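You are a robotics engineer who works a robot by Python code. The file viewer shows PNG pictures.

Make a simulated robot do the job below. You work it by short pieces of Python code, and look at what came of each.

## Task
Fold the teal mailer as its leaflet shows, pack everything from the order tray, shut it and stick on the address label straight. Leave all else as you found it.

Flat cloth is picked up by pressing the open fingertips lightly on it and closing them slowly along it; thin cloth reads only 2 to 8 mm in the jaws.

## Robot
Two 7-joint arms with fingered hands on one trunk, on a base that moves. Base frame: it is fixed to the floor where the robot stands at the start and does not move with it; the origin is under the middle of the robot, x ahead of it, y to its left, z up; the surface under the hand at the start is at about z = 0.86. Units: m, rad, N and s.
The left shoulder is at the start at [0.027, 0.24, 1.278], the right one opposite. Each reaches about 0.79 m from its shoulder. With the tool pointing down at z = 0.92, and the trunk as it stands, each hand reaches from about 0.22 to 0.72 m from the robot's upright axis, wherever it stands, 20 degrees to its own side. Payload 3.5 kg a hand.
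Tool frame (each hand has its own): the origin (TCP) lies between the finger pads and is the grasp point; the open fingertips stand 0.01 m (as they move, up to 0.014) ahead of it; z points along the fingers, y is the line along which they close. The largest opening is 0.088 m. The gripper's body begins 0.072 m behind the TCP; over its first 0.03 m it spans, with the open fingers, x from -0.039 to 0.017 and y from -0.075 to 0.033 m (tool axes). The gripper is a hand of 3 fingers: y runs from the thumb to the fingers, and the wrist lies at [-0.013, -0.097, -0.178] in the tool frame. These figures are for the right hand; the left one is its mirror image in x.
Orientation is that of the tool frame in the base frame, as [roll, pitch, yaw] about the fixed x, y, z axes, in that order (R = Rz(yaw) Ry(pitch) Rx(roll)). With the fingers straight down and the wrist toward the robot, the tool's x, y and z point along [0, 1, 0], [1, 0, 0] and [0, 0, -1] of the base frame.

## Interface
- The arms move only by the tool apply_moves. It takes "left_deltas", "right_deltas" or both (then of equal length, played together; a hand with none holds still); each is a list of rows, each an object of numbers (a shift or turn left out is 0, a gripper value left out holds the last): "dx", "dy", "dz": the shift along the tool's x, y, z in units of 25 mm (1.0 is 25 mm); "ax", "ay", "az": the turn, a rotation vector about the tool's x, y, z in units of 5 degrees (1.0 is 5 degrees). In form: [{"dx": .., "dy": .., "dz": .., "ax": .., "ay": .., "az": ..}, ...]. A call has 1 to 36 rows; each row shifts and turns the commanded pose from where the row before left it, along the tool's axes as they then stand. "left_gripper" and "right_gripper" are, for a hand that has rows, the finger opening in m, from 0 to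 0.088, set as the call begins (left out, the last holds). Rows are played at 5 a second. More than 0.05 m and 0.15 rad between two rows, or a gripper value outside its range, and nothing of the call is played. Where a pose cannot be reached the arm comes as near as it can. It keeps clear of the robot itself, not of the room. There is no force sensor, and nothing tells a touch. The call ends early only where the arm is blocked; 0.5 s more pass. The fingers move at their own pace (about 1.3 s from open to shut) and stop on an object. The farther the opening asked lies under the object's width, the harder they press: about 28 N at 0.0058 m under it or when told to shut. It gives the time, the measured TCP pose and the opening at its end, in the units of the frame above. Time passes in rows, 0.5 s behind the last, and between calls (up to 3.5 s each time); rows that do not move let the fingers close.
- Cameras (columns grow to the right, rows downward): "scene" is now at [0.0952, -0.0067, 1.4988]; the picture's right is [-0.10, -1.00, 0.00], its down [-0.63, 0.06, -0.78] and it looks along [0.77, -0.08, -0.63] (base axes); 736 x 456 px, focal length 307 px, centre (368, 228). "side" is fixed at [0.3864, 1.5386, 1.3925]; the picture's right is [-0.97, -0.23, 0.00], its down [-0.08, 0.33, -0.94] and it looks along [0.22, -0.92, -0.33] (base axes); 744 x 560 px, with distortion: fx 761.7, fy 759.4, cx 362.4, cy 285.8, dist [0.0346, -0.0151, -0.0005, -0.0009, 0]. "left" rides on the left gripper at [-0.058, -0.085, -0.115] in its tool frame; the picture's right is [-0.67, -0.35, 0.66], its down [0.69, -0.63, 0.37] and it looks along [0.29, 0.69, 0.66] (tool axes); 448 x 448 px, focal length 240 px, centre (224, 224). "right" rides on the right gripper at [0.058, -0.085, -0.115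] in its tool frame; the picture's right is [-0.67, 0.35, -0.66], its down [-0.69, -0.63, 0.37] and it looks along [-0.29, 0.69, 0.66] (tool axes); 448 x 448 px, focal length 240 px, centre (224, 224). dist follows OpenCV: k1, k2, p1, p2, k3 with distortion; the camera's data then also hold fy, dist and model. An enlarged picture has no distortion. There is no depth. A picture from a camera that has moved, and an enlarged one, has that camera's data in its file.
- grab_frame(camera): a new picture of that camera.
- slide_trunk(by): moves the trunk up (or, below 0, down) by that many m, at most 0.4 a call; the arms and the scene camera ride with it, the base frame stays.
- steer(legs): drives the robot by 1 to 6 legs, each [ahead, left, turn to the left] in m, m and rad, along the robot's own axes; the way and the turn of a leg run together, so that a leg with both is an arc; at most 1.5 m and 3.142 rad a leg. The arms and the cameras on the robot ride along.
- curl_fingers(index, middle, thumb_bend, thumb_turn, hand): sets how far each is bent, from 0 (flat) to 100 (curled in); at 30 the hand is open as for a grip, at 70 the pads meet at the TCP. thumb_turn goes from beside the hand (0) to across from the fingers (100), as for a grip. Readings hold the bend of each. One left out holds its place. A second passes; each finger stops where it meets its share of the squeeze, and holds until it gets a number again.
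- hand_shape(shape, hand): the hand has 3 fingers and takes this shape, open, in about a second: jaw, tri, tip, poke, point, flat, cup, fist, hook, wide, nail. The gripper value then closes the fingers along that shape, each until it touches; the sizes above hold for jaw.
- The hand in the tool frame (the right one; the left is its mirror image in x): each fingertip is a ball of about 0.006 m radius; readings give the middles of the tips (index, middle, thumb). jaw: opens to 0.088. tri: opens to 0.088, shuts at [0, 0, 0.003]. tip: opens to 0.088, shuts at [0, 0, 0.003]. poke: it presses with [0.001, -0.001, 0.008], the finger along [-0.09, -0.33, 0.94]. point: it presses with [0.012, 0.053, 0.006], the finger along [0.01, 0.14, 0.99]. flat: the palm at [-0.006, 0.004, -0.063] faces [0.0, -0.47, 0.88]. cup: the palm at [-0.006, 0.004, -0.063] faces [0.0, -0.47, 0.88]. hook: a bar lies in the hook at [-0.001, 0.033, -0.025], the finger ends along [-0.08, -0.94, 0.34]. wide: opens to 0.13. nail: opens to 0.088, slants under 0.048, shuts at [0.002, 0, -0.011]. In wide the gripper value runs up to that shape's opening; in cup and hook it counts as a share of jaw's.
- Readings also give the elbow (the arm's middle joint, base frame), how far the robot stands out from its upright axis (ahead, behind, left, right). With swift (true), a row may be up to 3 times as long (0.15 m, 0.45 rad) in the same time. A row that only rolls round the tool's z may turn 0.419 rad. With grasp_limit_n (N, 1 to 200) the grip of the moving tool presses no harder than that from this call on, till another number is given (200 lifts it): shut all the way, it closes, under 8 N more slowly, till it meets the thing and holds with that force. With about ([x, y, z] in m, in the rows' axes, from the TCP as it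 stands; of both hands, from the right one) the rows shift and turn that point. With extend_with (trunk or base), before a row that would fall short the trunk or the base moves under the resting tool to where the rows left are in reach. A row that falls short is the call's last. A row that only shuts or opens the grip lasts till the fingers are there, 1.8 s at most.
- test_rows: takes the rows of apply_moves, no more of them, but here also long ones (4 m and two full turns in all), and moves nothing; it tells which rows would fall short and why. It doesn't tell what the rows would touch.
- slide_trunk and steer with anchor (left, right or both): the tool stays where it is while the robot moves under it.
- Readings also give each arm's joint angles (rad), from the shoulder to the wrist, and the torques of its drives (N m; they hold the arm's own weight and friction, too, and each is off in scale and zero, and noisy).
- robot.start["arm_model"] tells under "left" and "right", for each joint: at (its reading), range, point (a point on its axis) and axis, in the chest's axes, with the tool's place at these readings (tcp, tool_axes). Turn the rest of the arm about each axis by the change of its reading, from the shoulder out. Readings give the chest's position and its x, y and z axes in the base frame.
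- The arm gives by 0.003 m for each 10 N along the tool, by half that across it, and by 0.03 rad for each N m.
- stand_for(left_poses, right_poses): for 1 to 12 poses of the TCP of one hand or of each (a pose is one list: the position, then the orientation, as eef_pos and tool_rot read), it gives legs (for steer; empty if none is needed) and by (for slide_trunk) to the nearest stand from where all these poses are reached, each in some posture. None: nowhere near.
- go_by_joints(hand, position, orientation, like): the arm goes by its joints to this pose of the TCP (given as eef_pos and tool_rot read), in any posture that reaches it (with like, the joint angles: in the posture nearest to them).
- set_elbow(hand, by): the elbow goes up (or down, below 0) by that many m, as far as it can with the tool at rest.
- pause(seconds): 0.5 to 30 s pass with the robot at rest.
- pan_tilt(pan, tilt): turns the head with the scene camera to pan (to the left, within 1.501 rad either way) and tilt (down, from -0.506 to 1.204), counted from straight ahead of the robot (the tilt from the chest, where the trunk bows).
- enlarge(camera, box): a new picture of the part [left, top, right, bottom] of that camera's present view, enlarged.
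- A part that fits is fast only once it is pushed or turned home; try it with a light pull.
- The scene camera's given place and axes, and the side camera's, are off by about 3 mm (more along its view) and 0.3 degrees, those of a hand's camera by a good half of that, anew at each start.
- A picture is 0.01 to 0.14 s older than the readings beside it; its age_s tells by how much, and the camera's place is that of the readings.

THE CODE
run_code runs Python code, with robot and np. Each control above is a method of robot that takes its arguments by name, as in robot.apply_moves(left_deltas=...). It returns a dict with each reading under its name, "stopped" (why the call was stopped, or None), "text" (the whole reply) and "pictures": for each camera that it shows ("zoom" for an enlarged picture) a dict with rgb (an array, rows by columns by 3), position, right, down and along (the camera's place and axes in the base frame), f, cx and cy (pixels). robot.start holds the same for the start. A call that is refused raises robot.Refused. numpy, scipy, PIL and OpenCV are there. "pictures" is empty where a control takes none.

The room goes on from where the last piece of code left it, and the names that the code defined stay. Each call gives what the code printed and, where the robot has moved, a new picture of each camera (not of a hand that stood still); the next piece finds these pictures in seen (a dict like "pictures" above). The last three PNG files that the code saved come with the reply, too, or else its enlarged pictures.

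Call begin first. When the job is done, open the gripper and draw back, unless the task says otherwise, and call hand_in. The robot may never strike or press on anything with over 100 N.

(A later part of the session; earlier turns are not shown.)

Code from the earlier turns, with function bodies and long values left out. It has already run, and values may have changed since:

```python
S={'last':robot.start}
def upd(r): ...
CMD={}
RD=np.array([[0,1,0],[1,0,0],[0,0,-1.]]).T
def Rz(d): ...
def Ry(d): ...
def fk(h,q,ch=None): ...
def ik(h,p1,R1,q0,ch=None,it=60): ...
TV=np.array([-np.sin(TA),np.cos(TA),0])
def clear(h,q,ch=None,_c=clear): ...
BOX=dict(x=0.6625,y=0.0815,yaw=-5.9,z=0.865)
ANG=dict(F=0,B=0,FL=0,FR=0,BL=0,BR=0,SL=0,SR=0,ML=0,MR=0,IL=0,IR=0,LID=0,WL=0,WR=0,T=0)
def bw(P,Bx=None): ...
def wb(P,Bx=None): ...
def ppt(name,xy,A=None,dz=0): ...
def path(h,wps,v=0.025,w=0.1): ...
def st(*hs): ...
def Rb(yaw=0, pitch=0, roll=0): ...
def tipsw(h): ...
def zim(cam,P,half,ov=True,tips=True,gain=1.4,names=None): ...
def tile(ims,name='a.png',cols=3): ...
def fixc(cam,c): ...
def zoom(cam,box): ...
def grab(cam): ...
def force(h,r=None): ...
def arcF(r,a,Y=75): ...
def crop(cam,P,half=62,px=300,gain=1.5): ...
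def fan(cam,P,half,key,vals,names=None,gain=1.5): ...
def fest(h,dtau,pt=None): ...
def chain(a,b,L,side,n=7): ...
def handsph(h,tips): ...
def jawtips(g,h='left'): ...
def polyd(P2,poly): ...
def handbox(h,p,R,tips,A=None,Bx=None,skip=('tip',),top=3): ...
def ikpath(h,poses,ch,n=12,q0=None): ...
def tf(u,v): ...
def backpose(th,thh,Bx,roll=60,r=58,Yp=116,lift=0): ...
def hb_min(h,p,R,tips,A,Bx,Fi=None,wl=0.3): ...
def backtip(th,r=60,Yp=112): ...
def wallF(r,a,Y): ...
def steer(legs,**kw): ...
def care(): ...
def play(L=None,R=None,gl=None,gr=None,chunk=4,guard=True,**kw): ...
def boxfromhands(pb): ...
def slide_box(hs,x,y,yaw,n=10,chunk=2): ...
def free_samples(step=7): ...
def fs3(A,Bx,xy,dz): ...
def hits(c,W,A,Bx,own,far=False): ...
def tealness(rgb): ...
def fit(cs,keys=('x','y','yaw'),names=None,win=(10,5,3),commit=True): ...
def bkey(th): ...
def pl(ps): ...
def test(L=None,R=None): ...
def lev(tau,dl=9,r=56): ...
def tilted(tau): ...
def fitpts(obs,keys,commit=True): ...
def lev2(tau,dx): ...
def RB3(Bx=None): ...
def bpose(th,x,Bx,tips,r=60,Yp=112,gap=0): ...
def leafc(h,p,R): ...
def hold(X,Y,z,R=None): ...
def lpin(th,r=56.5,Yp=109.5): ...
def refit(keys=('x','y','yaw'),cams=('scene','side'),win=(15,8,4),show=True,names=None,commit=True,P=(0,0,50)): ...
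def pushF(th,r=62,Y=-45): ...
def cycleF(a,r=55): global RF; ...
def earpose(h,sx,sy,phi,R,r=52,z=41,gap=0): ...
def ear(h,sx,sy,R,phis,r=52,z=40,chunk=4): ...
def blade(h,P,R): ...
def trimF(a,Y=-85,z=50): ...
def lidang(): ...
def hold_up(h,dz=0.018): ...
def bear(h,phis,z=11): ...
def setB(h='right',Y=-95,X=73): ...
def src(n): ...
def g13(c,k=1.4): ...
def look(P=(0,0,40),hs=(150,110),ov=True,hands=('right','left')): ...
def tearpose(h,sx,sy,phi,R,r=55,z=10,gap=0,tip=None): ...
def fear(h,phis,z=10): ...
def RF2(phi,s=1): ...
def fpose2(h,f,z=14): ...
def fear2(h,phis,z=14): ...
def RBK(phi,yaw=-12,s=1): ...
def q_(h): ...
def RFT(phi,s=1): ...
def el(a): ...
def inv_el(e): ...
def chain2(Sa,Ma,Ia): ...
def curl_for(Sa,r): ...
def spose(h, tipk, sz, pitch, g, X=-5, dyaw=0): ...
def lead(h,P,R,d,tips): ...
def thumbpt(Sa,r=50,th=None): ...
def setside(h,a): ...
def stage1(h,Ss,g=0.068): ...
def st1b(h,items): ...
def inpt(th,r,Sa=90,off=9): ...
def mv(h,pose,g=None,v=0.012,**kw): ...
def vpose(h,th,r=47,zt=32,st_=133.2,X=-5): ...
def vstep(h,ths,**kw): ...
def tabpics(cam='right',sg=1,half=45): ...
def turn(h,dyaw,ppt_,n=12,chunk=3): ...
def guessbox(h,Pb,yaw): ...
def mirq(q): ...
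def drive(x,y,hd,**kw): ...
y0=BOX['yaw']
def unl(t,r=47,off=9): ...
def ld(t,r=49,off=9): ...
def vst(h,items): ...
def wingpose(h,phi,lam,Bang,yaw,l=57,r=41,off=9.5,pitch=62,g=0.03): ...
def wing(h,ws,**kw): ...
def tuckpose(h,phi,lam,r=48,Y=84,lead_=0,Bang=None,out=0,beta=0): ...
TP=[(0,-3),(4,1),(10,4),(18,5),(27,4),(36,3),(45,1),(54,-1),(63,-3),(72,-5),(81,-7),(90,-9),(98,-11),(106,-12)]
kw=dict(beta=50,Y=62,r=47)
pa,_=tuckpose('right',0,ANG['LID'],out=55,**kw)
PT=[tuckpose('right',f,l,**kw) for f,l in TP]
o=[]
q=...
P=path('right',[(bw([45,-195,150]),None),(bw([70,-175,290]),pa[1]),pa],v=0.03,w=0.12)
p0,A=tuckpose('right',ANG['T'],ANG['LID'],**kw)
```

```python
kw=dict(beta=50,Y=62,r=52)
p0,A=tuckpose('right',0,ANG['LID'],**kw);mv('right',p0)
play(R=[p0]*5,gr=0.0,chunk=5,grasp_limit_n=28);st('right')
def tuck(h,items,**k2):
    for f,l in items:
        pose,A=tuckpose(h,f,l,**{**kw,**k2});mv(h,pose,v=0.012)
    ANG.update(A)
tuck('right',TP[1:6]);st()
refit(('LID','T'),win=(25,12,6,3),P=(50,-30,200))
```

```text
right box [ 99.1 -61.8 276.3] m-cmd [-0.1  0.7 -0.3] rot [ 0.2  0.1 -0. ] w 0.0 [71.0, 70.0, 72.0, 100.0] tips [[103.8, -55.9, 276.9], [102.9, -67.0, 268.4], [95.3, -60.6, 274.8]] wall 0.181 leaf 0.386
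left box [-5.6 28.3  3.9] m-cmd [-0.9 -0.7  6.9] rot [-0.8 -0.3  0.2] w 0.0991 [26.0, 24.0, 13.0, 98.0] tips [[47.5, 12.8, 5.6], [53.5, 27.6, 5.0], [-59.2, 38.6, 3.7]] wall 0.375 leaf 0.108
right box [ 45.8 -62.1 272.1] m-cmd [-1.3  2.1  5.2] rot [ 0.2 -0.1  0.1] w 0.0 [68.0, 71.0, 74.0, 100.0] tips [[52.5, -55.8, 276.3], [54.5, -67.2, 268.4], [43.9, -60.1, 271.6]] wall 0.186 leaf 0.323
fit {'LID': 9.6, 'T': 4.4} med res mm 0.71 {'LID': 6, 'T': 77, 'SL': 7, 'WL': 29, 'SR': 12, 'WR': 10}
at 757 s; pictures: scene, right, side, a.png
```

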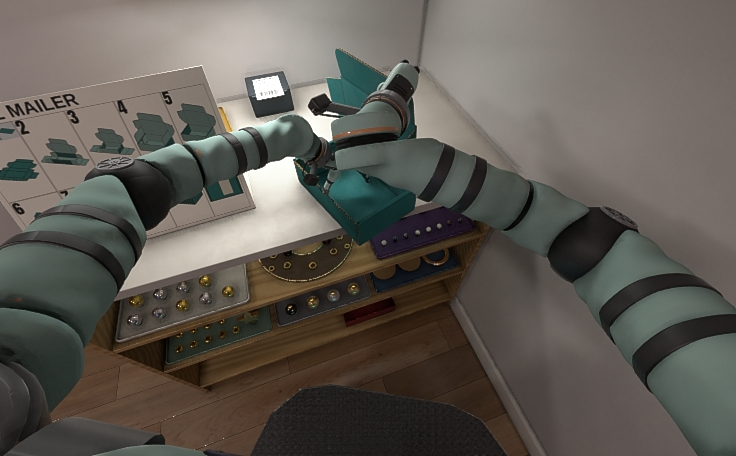

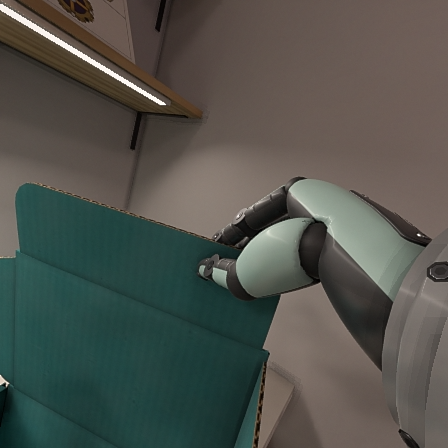

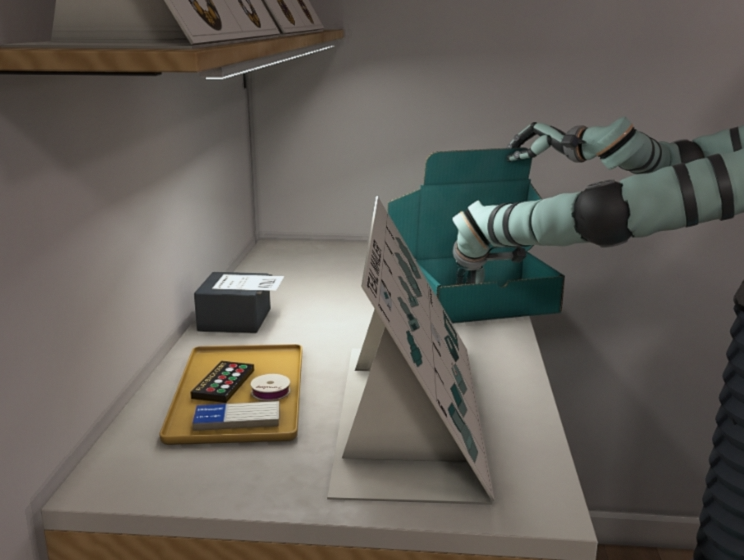

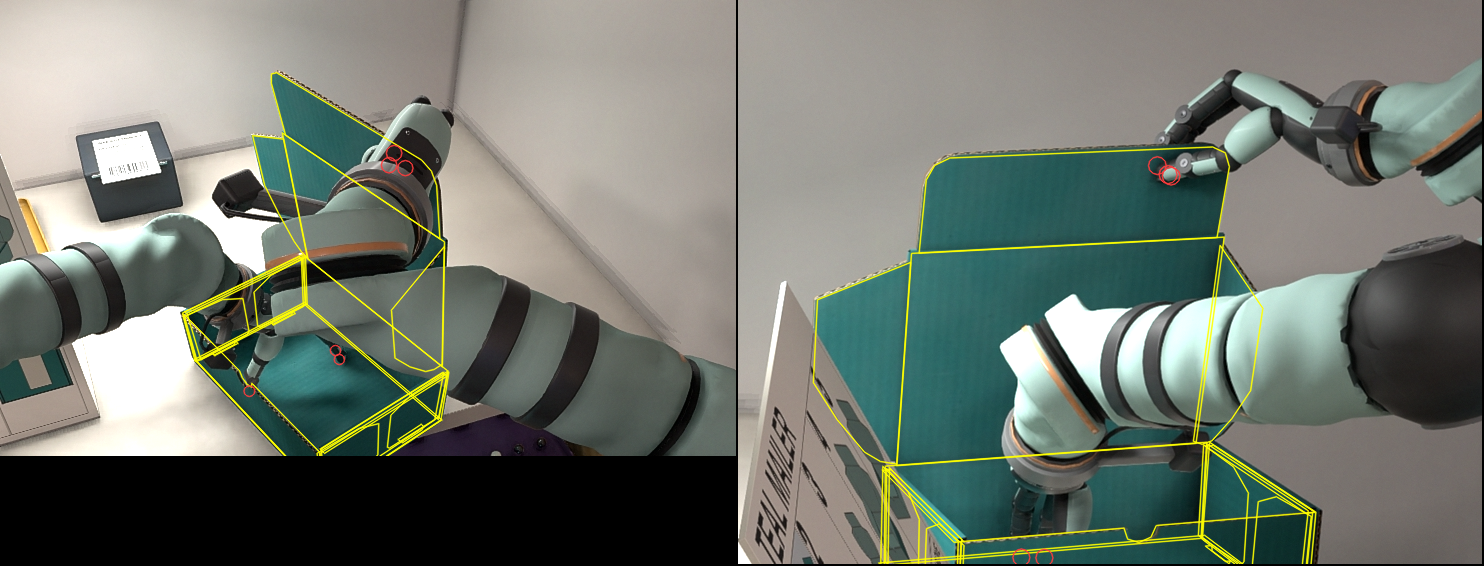

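```python
for f,l in ((42,6),(50,5)):
    pose,A=tuckpose('right',f,l,**kw);mv('right',pose,v=0.006);st('right')
    ANG.update(LID=12,T=max(ANG['T'],10));refit(('LID','T'),win=(25,12,6,3),P=(50,-30,200),show=False)
refit(('LID','T'),win=(6,3),P=(50,-30,200))
```

```text
right box [ 30.7 -62.9 267.9] m-cmd [-2.3  2.6  6.8] rot [ 0.2 -0.4  0.4] w 0.0 [67.0, 70.0, 74.0, 100.0] tips [[36.6, -56.5, 273.1], [40.0, -67.9, 265.6], [28.9, -60.8, 267.1]] wall 0.191 leaf 0.308
fit {'LID': 12.7, 'T': 10.5} med res mm 0.71 {'LID': 5, 'T': 75, 'SL': 7, 'WL': 39, 'SR': 5, 'WR': 8}
right box [ 27.5 -62.8 264.2] m-cmd [-3.   4.2  7.8] rot [ 0.1 -0.4  0.3] w 0.0 [67.0, 70.0, 74.0, 100.0] tips [[32.1, -54.8, 271.0], [36.9, -67.9, 263.1], [26.9, -60.9, 263.4]] wall 0.191 leaf 0.297
fit {'LID': 11.7, 'T': 19.2} med res mm 0.69 {'LID': 6, 'T': 74, 'SL': 9, 'WL': 41, 'SR': 5, 'WR': 9}
fit {'LID': 11.6, 'T': 19.3} med res mm 0.74 {'LID': 6, 'T': 74, 'SL': 9, 'WL': 41, 'SR': 5, 'WR': 9}
at 759 s; pictures: scene, right, side, a.png
```

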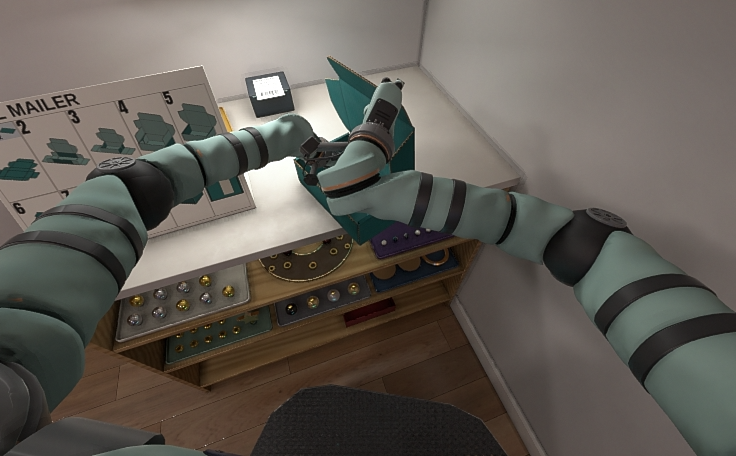

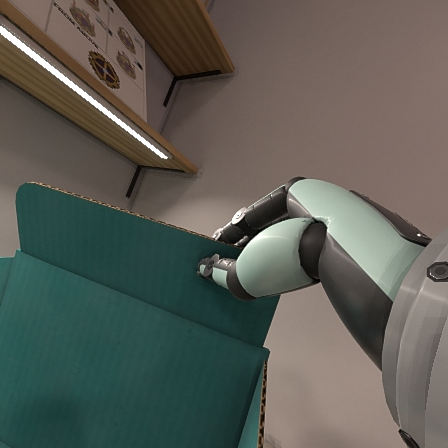

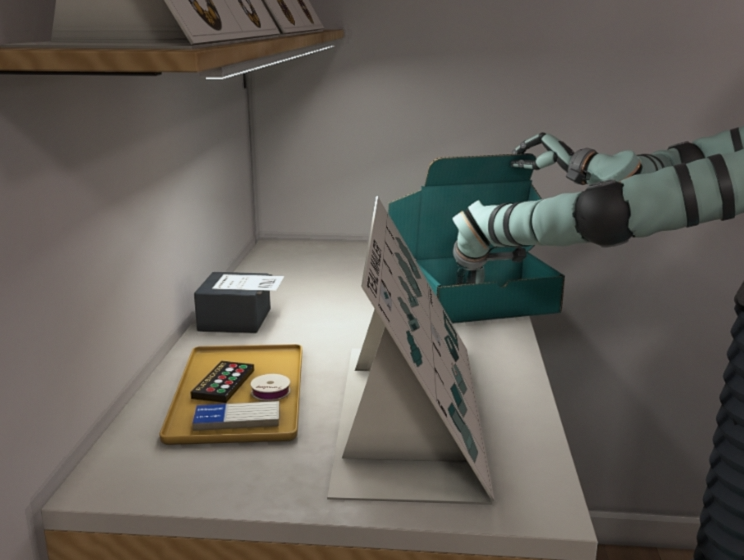

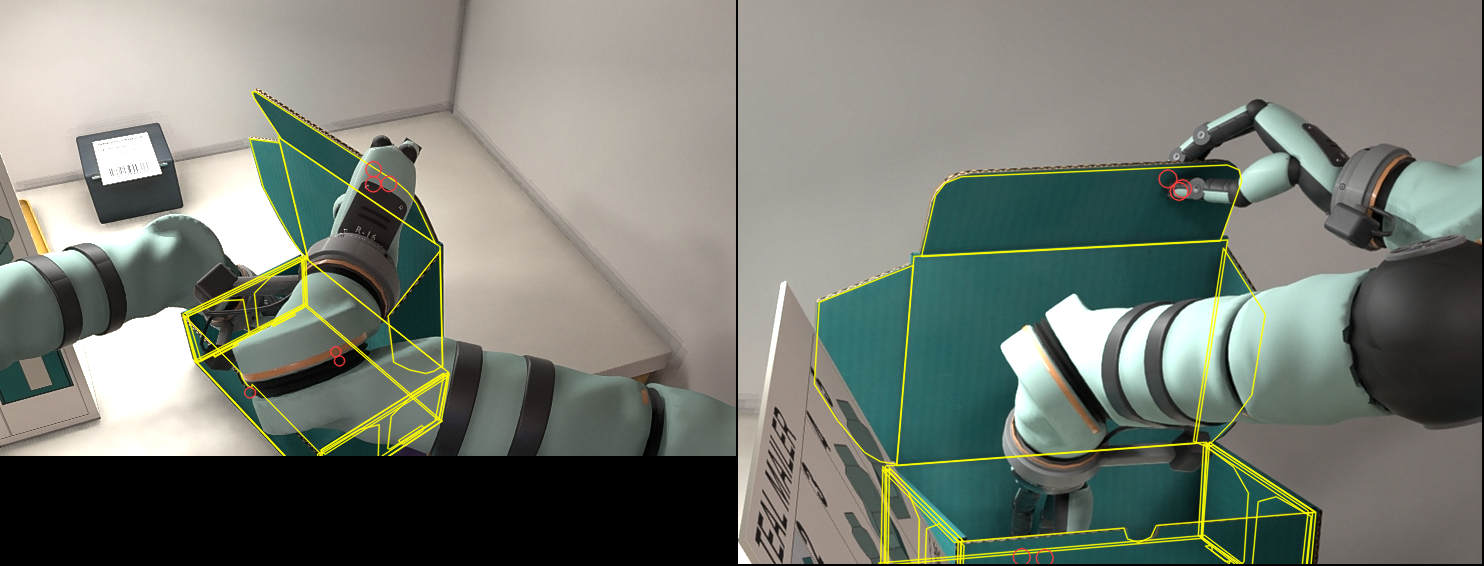

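```python
for f,l in ((57,3),(65,0),(73,-3)):
    pose,A=tuckpose('right',f,l,**kw);mv('right',pose,v=0.006);st('right')
ANG.update(LID=0,T=62);refit(('LID','T'),win=(25,12,6,3),P=(50,-30,200));st('left');print(q_('right'))
```

```text
right box [ 30.4 -62.7 260. ] m-cmd [-2.9  4.1  7.1] rot [-0.  -0.4 -0.2] w 0.0 [67.0, 70.0, 74.0, 100.0] tips [[34.5, -54.7, 267.2], [40.5, -67.5, 260.8], [30.0, -60.8, 259.1]] wall 0.188 leaf 0.289
right box [ 38.  -61.8 254.7] m-cmd [-1.3  3.1  5.8] rot [-0.  -0.6 -0.1] w 0.0 [69.0, 70.0, 73.0, 100.0] tips [[39.5, -55.1, 261.0], [48.0, -66.6, 256.4], [37.8, -60.7, 253.1]] wall 0.183 leaf 0.282
right box [ 44.7 -62.3 249.6] m-cmd [-1.5  2.4  5.4] rot [ 0.2 -0.3  0.1] w 0.0 [70.0, 70.0, 73.0, 100.0] tips [[45.7, -55.6, 256.0], [54.5, -67.0, 252.2], [43.7, -61.0, 246.9]] wall 0.18 leaf 0.276
fit {'LID': -1.6, 'T': 63.4} med res mm 0.42 {'LID': 5, 'T': 48, 'BL': 1, 'SL': 9, 'WL': 37, 'SR': 5, 'WR': 11}
left box [-5.6 28.5  3.9] m-cmd [-0.8 -0.6  6.9] rot [-0.8 -0.3  0.1] w 0.0991 [26.0, 24.0, 13.0, 98.0] tips [[47.5, 12.8, 5.7], [53.7, 27.5, 5.4], [-60.3, 38.5, 4.2]] wall 0.375 leaf 0.109
(array([ 1.3 ,  0.24, -1.35,  1.46,  0.02, -2.06,  2.61]), [0.1189, -0.0966, 1.1088])
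at 761 s; pictures: scene, right, side, a.png
```

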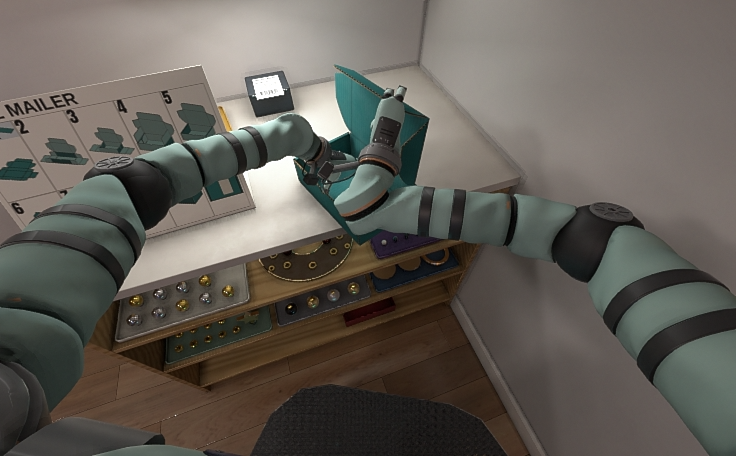

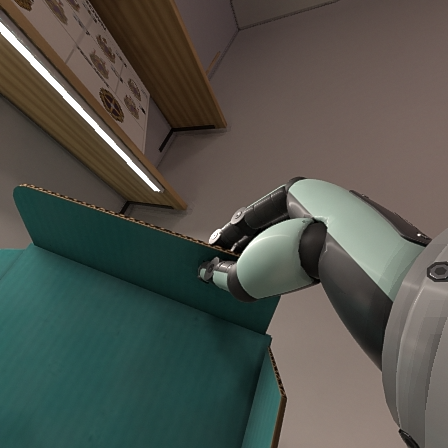

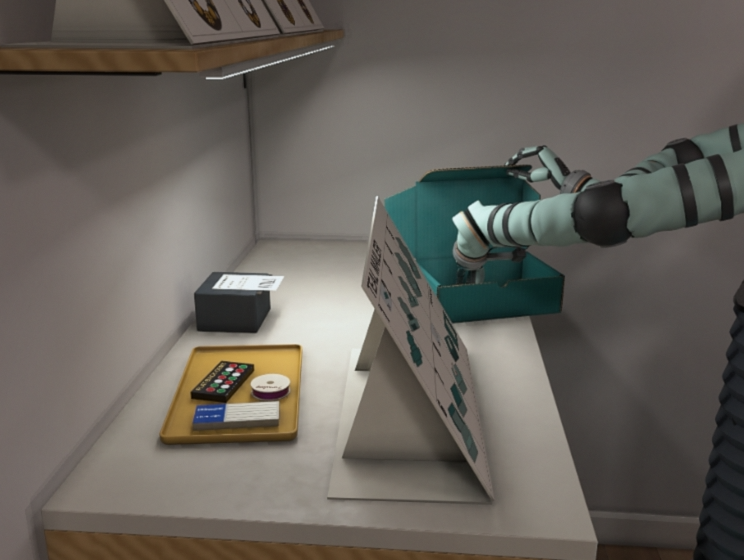

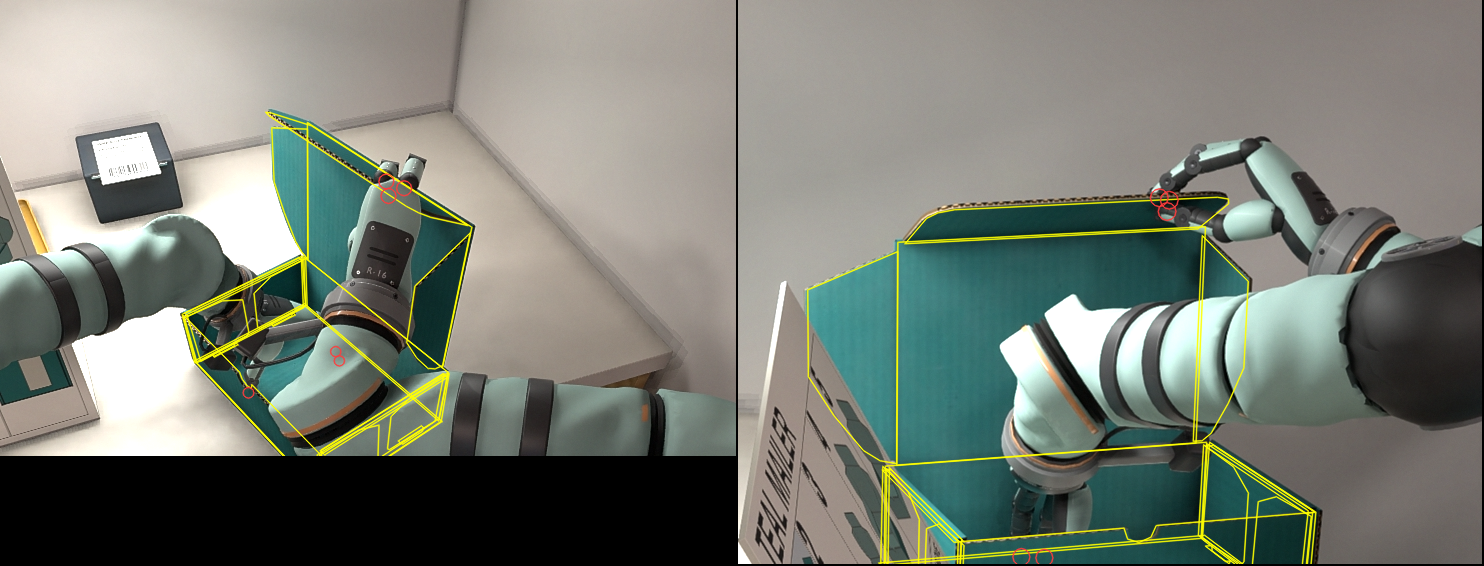

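```python
items=((82,-5,-5),(91,-7,-9),(100,-9,-13),(107,-10,-16),(112,-11,-18))
test(R=[tuckpose('right',f,l,lead_=d,**kw)[0] for f,l,d in items])
for f,l,d in items:
    pose,A=tuckpose('right',f,l,lead_=d,**kw);mv('right',pose,v=0.008)
st();print(q_('right'))
ANG.update(LID=-10,T=105);refit(('LID','T'),win=(25,12,6,3),P=(50,-30,200))
```

```text
every row is in reach
left box [-5.6 28.3  3.9] m-cmd [-0.9 -0.7  6.9] rot [-0.8 -0.3  0.1] w 0.0991 [26.0, 24.0, 13.0, 98.0] tips [[47.5, 12.7, 5.7], [53.7, 27.4, 5.4], [-60.3, 38.3, 4.2]] wall 0.375 leaf 0.108
right box [ 64.8 -62.5 217.7] m-cmd [-0.9  0.6  4.4] rot [-0.3 -0.5 -0.1] w 0.0 [71.0, 70.0, 70.0, 100.0] tips [[63.9, -57.3, 220.8], [72.8, -67.9, 222.5], [66.7, -61.8, 212.8]] wall 0.182 leaf 0.26
(array([ 1.3 ,  0.24, -1.53,  1.28, -0.13, -2.04,  2.7 ]), [0.1166, -0.0969, 1.1074])
fit {'LID': -12.6, 'T': 107.3} med res mm 0.74 {'B': 1, 'LID': 6, 'T': 11, 'BL': 1, 'SL': 9, 'WL': 40, 'SR': 12, 'WR': 3}
at 765 s; pictures: scene, right, side, a.png
```

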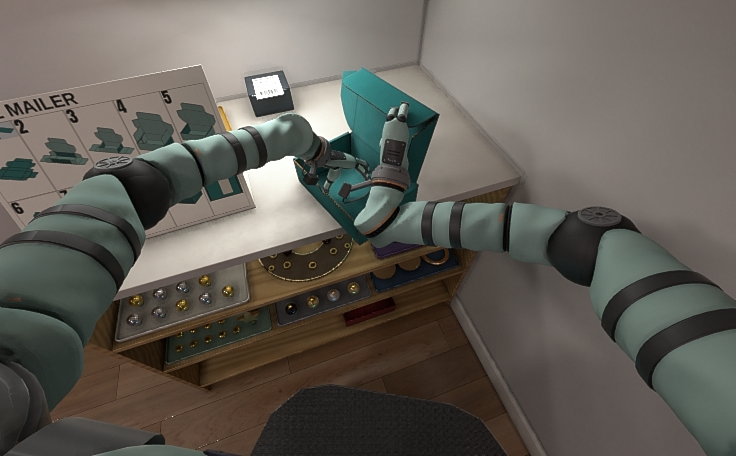

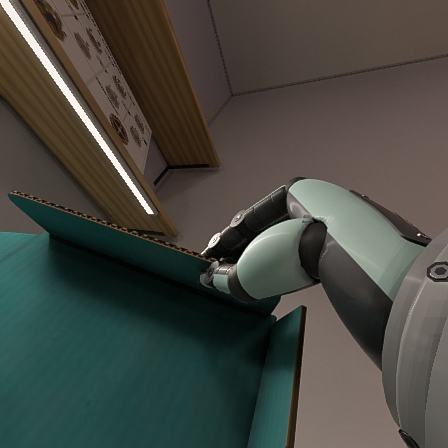

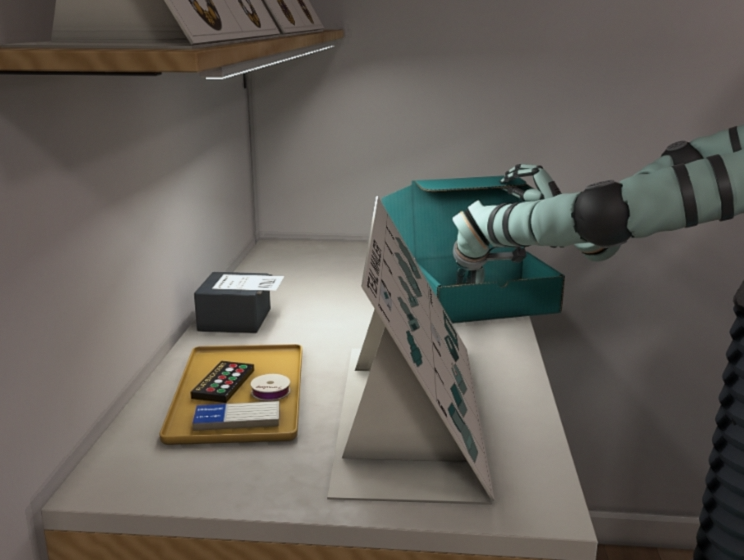

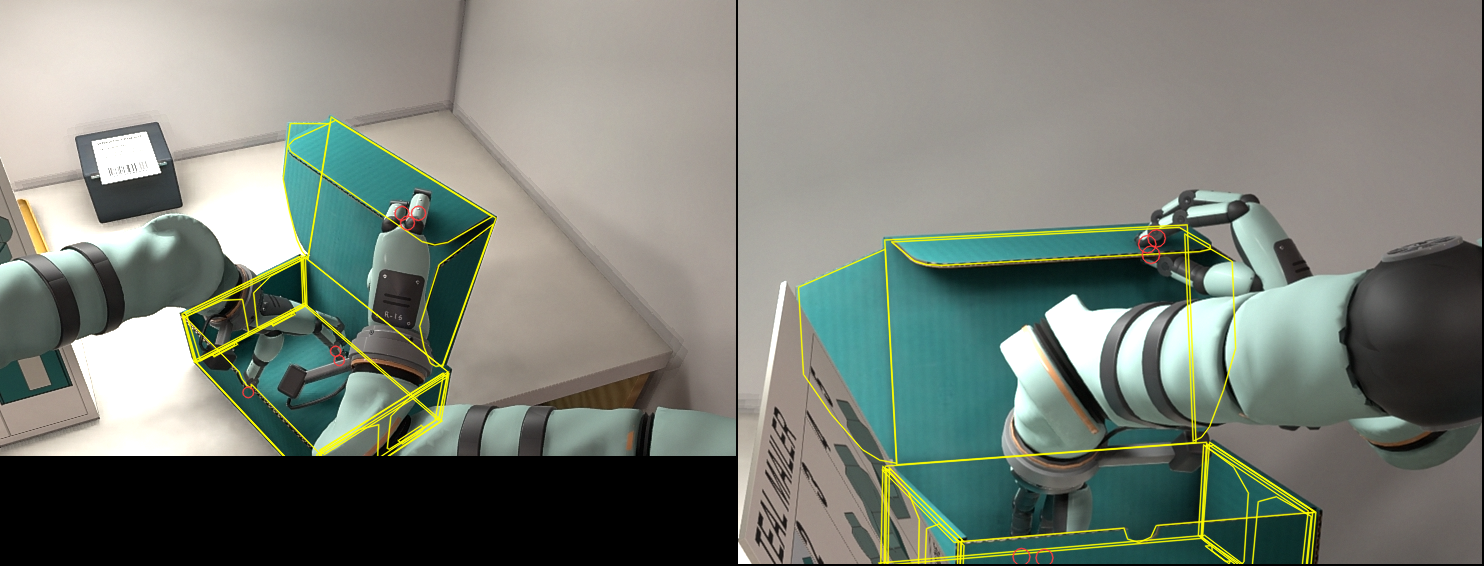

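```python
for f,l,d in ((98,-10,-10),(84,-8,-5),(70,-6,0)):
    pose,A=tuckpose('right',f,l,lead_=d,**kw);mv('right',pose,v=0.012)
play(R=[CMD['right']]*4,gr=0.035,grasp_limit_n=200)
p,R=CMD['right'];play(R=path('right',[(p-0.075*R[:,2],R)],v=0.02));st('right')
ANG.update(LID=-5,T=68);refit(('x','y','yaw','LID','T','WR'),win=(15,8,3),P=(50,-30,170))
```

```text
right box [   6.3 -111.4  277.7] m-cmd [-1.4  0.2  2.5] rot [ 0.1 -0.  -0.1] w 0.0355 [55.0, 54.0, 54.0, 100.0] tips [[16.5, -105.9, 298.6], [24.8, -116.9, 293.7], [-3.2, -109.1, 254.5]] wall 0.169 leaf 0.331
fit {'x': 0.4836, 'y': 0.1308, 'yaw': -63.1, 'LID': -6.5, 'T': 70.3, 'WR': 86.4} med res mm 0.47 {'B': 1, 'LID': 6, 'T': 54, 'BL': 1, 'SL': 10, 'WL': 37, 'SR': 17, 'WR': 12}
at 771 s; pictures: scene, right, side, a.png
```

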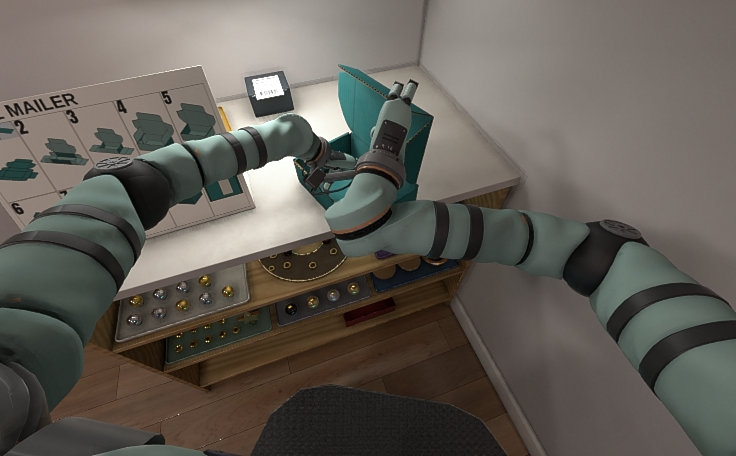

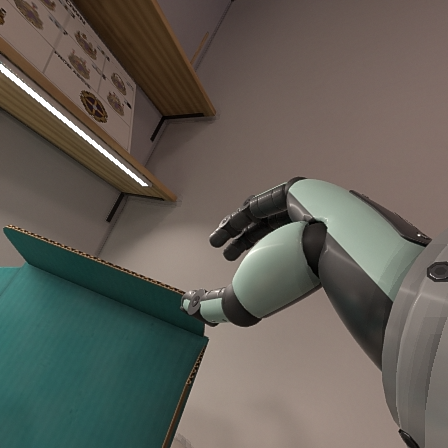

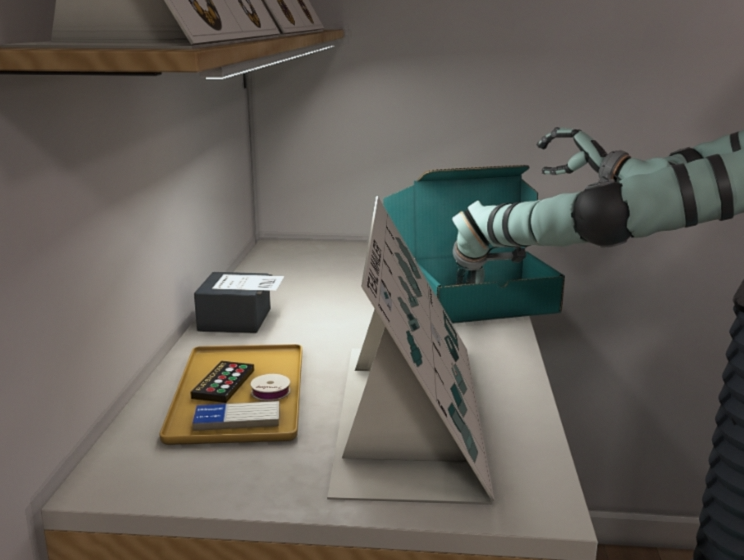

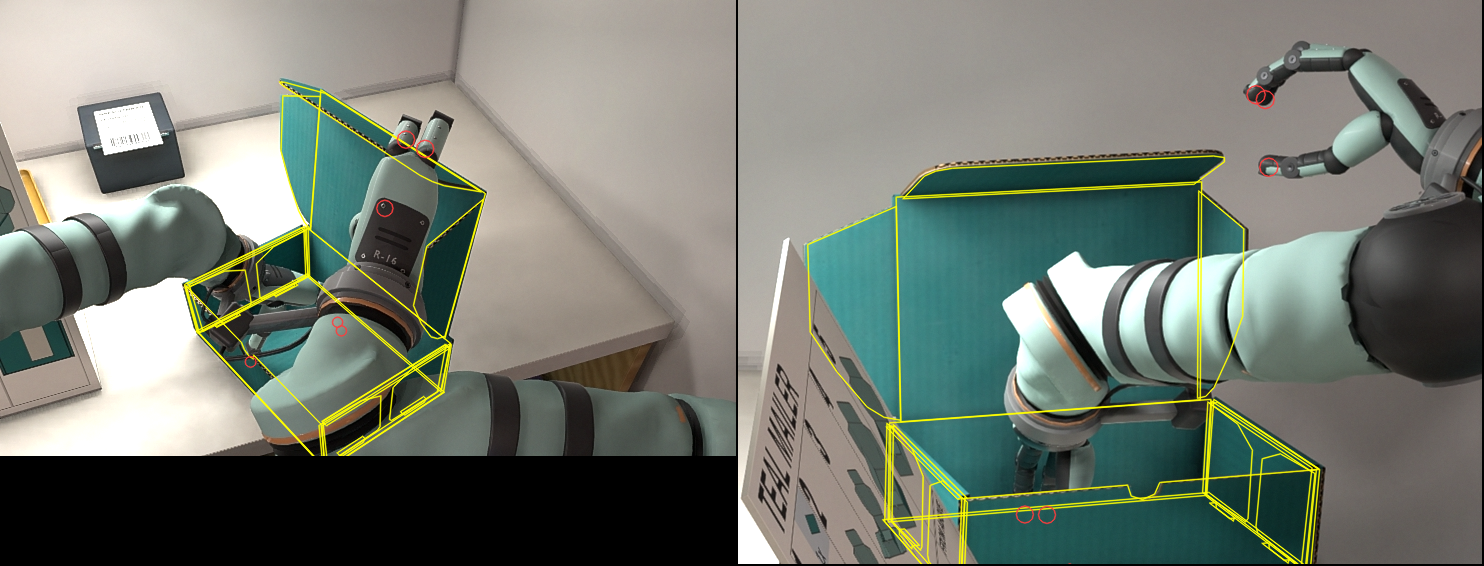

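```python
P=path('right',[(bw([-30,-190,260]),Rb(55,60,0)),(np.array([0.30,-0.04,1.02]),Rz(5)@Ry(-20)@RD)],v=0.03,w=0.12);test(R=P[:36])
play(R=P,chunk=3);print(q_('right'))
play(L=path('left',[(CMD['left'][0]+[0,0,0.018],None)],v=0.008));play(L=path('left',[(bw([-6,32,70]),None),(bw([-15,25,105]),None)]))
play(L=path('left',[(bw([-70,10,110]),Rb(0,0,0))]))
upd(robot.hand_shape(shape='jaw',hand='left'))
refit(('x','y','yaw','LID'),show=False)
play(L=path('left',[(bw([-82,8,105]),Rb(0,0,0))]),gl=0.035);upd(robot.pause(seconds=0.5))
play(L=path('left',[(bw([-82,8,34]),Rb(0,0,0))],v=0.015))
play(L=[CMD['left']]*5,gl=0.0,chunk=5,grasp_limit_n=25);st('left')
turn('left',32,[0.465,0.16],n=9);guessbox('left',[-82,8,0],-63+32-8)
refit(('x','y','yaw'),win=(30,15,8,4),show=False);y0=BOX['yaw']
turn('left',30,[0.45,0.08],n=9);guessbox('left',[-82,8,0],y0+30)
refit(('x','y','yaw','LID'),win=(30,15,8,4));st('left');print(q_('left'))
```

```text
every row is in reach
elbow 0.018 -> 0.015
elbow 0.006 -> 0.006
right {'wall': 0.006, 'leaf': 0.464, 'shelf': 0.536, 'back': 0.703, 'tab': 0.242} rows 9 of 11
Traceback (most recent call last):
  File "code157", line 2, in <module>
    play(R=P,chunk=3);print(q_('right'))
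    ~~~~^^^^^^^^^^^^^
  File "code41", line 32, in play
    if min(c['wall'],c['leaf'],c['shelf'],c['back'])<S.get('margin',0.02): print(h,c,'rows',i,'of',n);raise Halt('clearance')
                                                                                                      ^^^^^^^^^^^^^^^^^^^^^^^
Halt: clearance
at 776 s; pictures: scene, right, side
```

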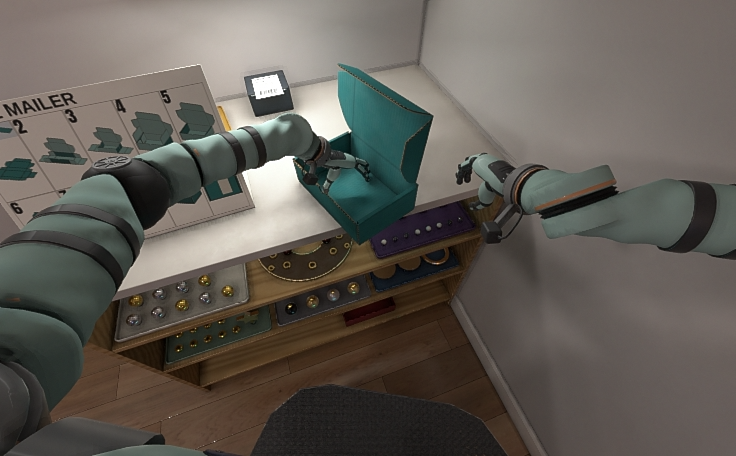

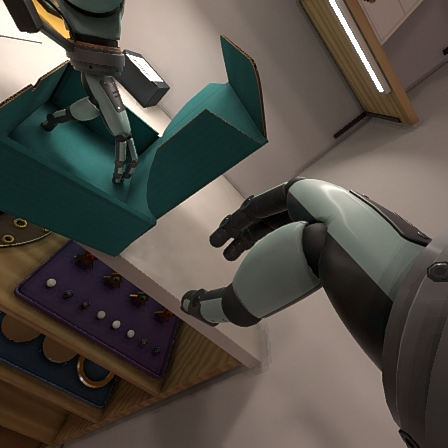

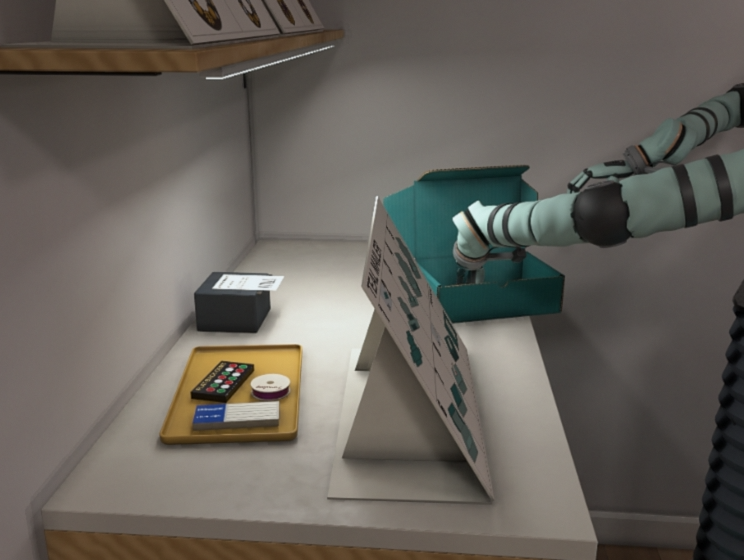

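```python
print(q_('right'));st('right')
def swivel(h,p,R,ch=None):
    q=np.array(S['last'][h+'_joint angles']);q,e=ik(h,p,R,q,ch);pts=fk(h,q,ch)[2];return q,pts
q,pts=swivel('right',*CMD['right']);print(np.round(pts,3))
def circ(pts):
    s,e,w=pts[1],pts[3],pts[5];a=(w-s)/np.linalg.norm(w-s);c=s+a*((e-s)@a);r=np.linalg.norm(e-c)
    t=TV-a*(TV@a);return round(c@TV-r*np.linalg.norm(t)+0.354-0.06,3),round(r,3),(c-r*t/np.linalg.norm(t)).round(3)
print(circ(pts))
for p in ([0.30,0.03,1.05],[0.30,0.08,1.12],[0.34,0.06,1.18],[0.30,0.12,1.05]):
    q,pts=swivel('right',np.array(p),Rz(15)@Ry(-20)@RD);print(p,circ(pts),clear('right',q)['wall'],pts[3].round(3))
```

```text
(array([ 1.28,  1.12, -1.31,  2.23,  0.75, -1.12,  1.65]), [-0.0229, -0.2917, 1.2062])
right box [  68.5 -241.3  157.6] m-cmd [-0.6  0.5  1.1] rot [ 0.2 -0.2  0.3] w 0.0354 [55.0, 54.0, 54.0, 100.0] tips [[72.5, -218.3, 162.9], [86.0, -224.0, 162.4], [60.2, -261.9, 145.8]] wall 0.006 leaf 0.464
[[-0.153  0.044  1.205]
 [-0.156 -0.023  1.217]
 [-0.123 -0.107  1.215]
 [-0.02  -0.292  1.203]
 [ 0.051 -0.23   1.184]
 [ 0.15  -0.066  1.154]
 [ 0.196 -0.062  1.124]]
(np.float64(0.007), np.float64(0.249), array([-0.021, -0.293,  1.197]))
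[0.3, 0.03, 1.05] (np.float64(0.023), np.float64(0.249), array([ 0.016, -0.271,  1.204])) 0.024 [ 0.017 -0.271  1.217]
[0.3, 0.08, 1.12] (np.float64(0.049), np.float64(0.249), array([ 0.054, -0.24 ,  1.24 ])) 0.05 [ 0.052 -0.239  1.261]
[0.34, 0.06, 1.18] (np.float64(0.052), np.float64(0.232), array([ 0.053, -0.237,  1.27 ])) 0.055 [ 0.045 -0.235  1.302]
[0.3, 0.12, 1.05] (np.float64(0.076), np.float64(0.245), array([ 0.082, -0.209,  1.197])) 0.076 [ 0.082 -0.209  1.199]
at 776 s; pictures: none, as the robot has not moved
```

```python
for k in range(3):
    upd(robot.set_elbow(hand='right',by=-0.08));print(q_('right'),clear('right',S['last']['right_joint angles'])['wall'])
play(L=path('left',[(CMD['left'][0]+[0,0,0.018],None)],v=0.008));play(L=path('left',[(bw([-6,32,70]),None),(bw([-15,25,105]),None)]))
play(L=path('left',[(bw([-70,10,110]),Rb(0,0,0))]))
upd(robot.hand_shape(shape='jaw',hand='left'))
refit(('x','y','yaw','LID'),show=False)
play(L=path('left',[(bw([-82,8,105]),Rb(0,0,0))]),gl=0.035);upd(robot.pause(seconds=0.5))
play(L=path('left',[(bw([-82,8,34]),Rb(0,0,0))],v=0.015))
play(L=[CMD['left']]*5,gl=0.0,chunk=5,grasp_limit_n=25);st('left')
turn('left',32,[0.465,0.16],n=9);guessbox('left',[-82,8,0],-63+32-8)
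refit(('x','y','yaw'),win=(30,15,8,4),show=False);y0=BOX['yaw']
turn('left',30,[0.45,0.08],n=9);guessbox('left',[-82,8,0],y0+30)
refit(('x','y','yaw','LID'),win=(30,15,8,4));st('left');print(q_('left'))
```

```text
(array([ 0.95,  0.99, -0.9 ,  2.22,  0.86, -1.29,  1.39]), [-0.0355, -0.2838, 1.1246]) 0.016
(array([ 0.71,  0.76, -0.6 ,  2.2 ,  0.91, -1.48,  1.15]), [-0.0479, -0.2482, 1.0441]) 0.054
(array([ 0.54,  0.39, -0.31,  2.19,  0.91, -1.71,  0.84]), [-0.0452, -0.1593, 0.9689]) 0.141
fit {'x': 0.4837, 'y': 0.1317, 'yaw': -63.5, 'LID': -6.7} med res mm 0.66 {'base': 1, 'B': 1, 'LID': 3, 'BL': 1, 'SL': 5, 'WL': 32, 'SR': 22, 'WR': 17}
left box [-81.6   6.5  35. ] m-cmd [-1.2 -1.   1. ] rot [-0.1  0.4  0.2] w 0.0 [71.0, 71.0, 70.0, 100.0] tips [[-78.4, 2.4, 32.0], [-77.1, 16.3, 31.5], [-87.7, 6.5, 32.7]] wall 0.443 leaf 0.127
fit {'x': 0.5225, 'y': 0.1028, 'yaw': -37.8} med res mm 1.11 {'base': 1, 'B': 1, 'LID': 4, 'T': 6, 'SL': 3, 'WL': 45, 'BR': 1, 'SR': 22, 'WR': 29}
fit {'x': 0.5314, 'y': 0.0615, 'yaw': -4.6, 'LID': -2.9} med res mm 0.53 {'base': 1, 'LID': 5, 'T': 11, 'FL': 3, 'IL': 4, 'WL': 45, 'SR': 16, 'WR': 53}
left box [-85.6  11.9  34.4] m-cmd [-3.   0.2  0.4] rot [ 0.1  0.1 -0.2] w 0.0 [71.0, 71.0, 70.0, 100.0] tips [[-82.0, 6.5, 32.4], [-82.2, 20.5, 31.8], [-91.6, 11.5, 32.7]] wall 0.302 leaf 0.245
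(array([ 1.34,  0.51, -1.38,  1.36,  1.18, -1.58,  2.07]), [0.2971, 0.3729, 1.1409])
at 797 s; pictures: scene, left, side, a.png
```

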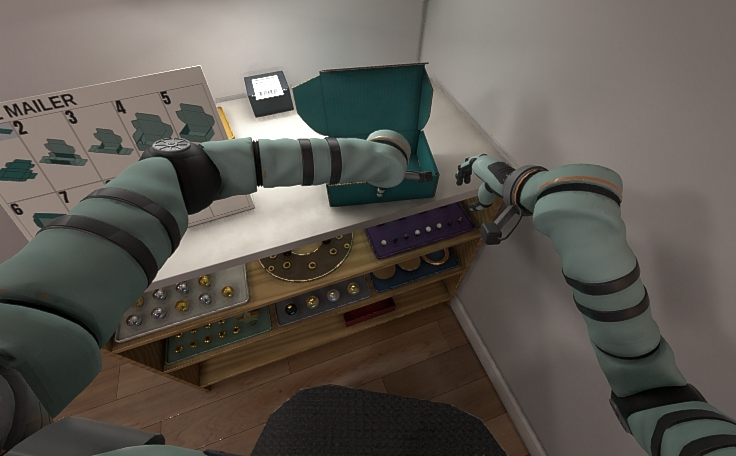

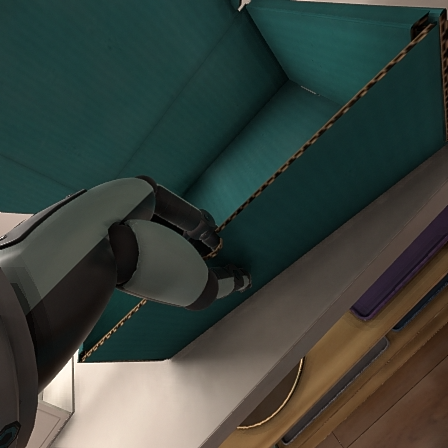

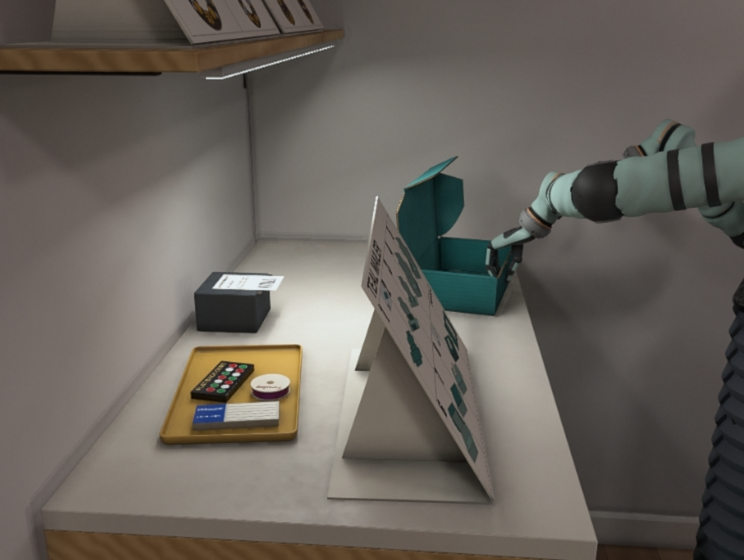

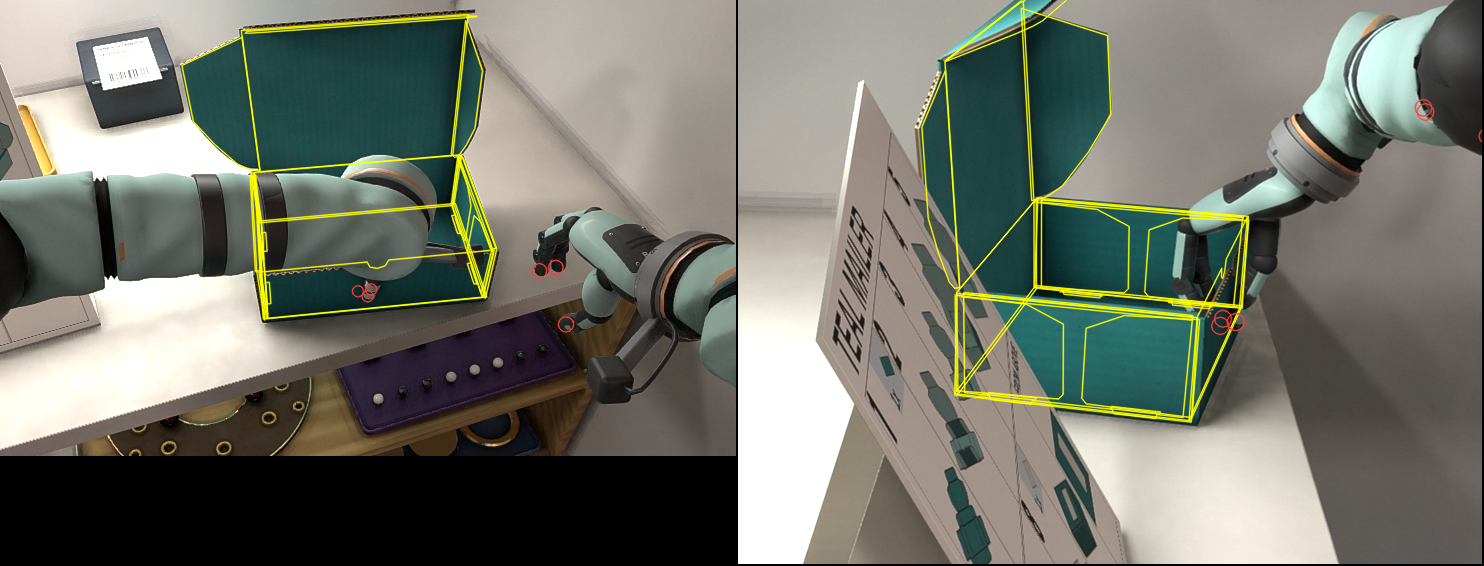

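```python
play(L=[CMD['left']]*4,gl=0.03,grasp_limit_n=200)
play(L=path('left',[(CMD['left'][0]+[0,0,0.075],None),(np.array([0.36,0.22,1.0]),Rz(-30)@Ry(-10)@RD)]))
drive(-0.10,0.12,0);upd(robot.pan_tilt(pan=-0.05,tilt=0.85));st();print(q_('left'),q_('right'))
ANG.update(F=89);refit(('x','y','yaw','LID','T','WR','F'),win=(15,8,4))
```

```text
robot [-0.0998, 0.1196, -0.007]
left box [-195.   208.2  136.8] m-cmd [-0.2  0.4  0. ] rot [-0.1 -0.1 -0.1] w 0.0281 [56.0, 57.0, 57.0, 100.0] tips [[-173.8, 200.5, 136.6], [-173.4, 215.4, 137.3], [-216.0, 210.7, 129.8]] wall 0.538 leaf 0.19
right box [-140.8  -52.5  157. ] m-cmd [-0.4  0.3  0.3] rot [ 0.1 -0.1 -0. ] w 0.0354 [55.0, 54.0, 54.0, 100.0] tips [[-123.4, -37.1, 162.3], [-116.4, -49.9, 161.8], [-160.3, -63.4, 145.2]] wall 0.069 leaf 0.372
(array([ 1.23,  1.24, -1.29,  2.34,  0.98, -1.4 ,  1.83]), [0.147, 0.5884, 1.2134]) (array([ 0.53,  0.4 , -0.32,  2.19,  0.9 , -1.7 ,  0.84]), [0.0985, -0.2128, 0.9665])
fit {'x': 0.5304, 'y': 0.0623, 'yaw': -4.6, 'LID': -3.3, 'T': 68.0, 'WR': 87.1, 'F': 94.5} med res mm 0.58 {'base': 1, 'B': 1, 'LID': 5, 'T': 4, 'FL': 10, 'SL': 11, 'IL': 4, 'WL': 43, 'SR': 17, 'WR': 51}
at 806 s; pictures: scene, right, left, side, a.png
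```

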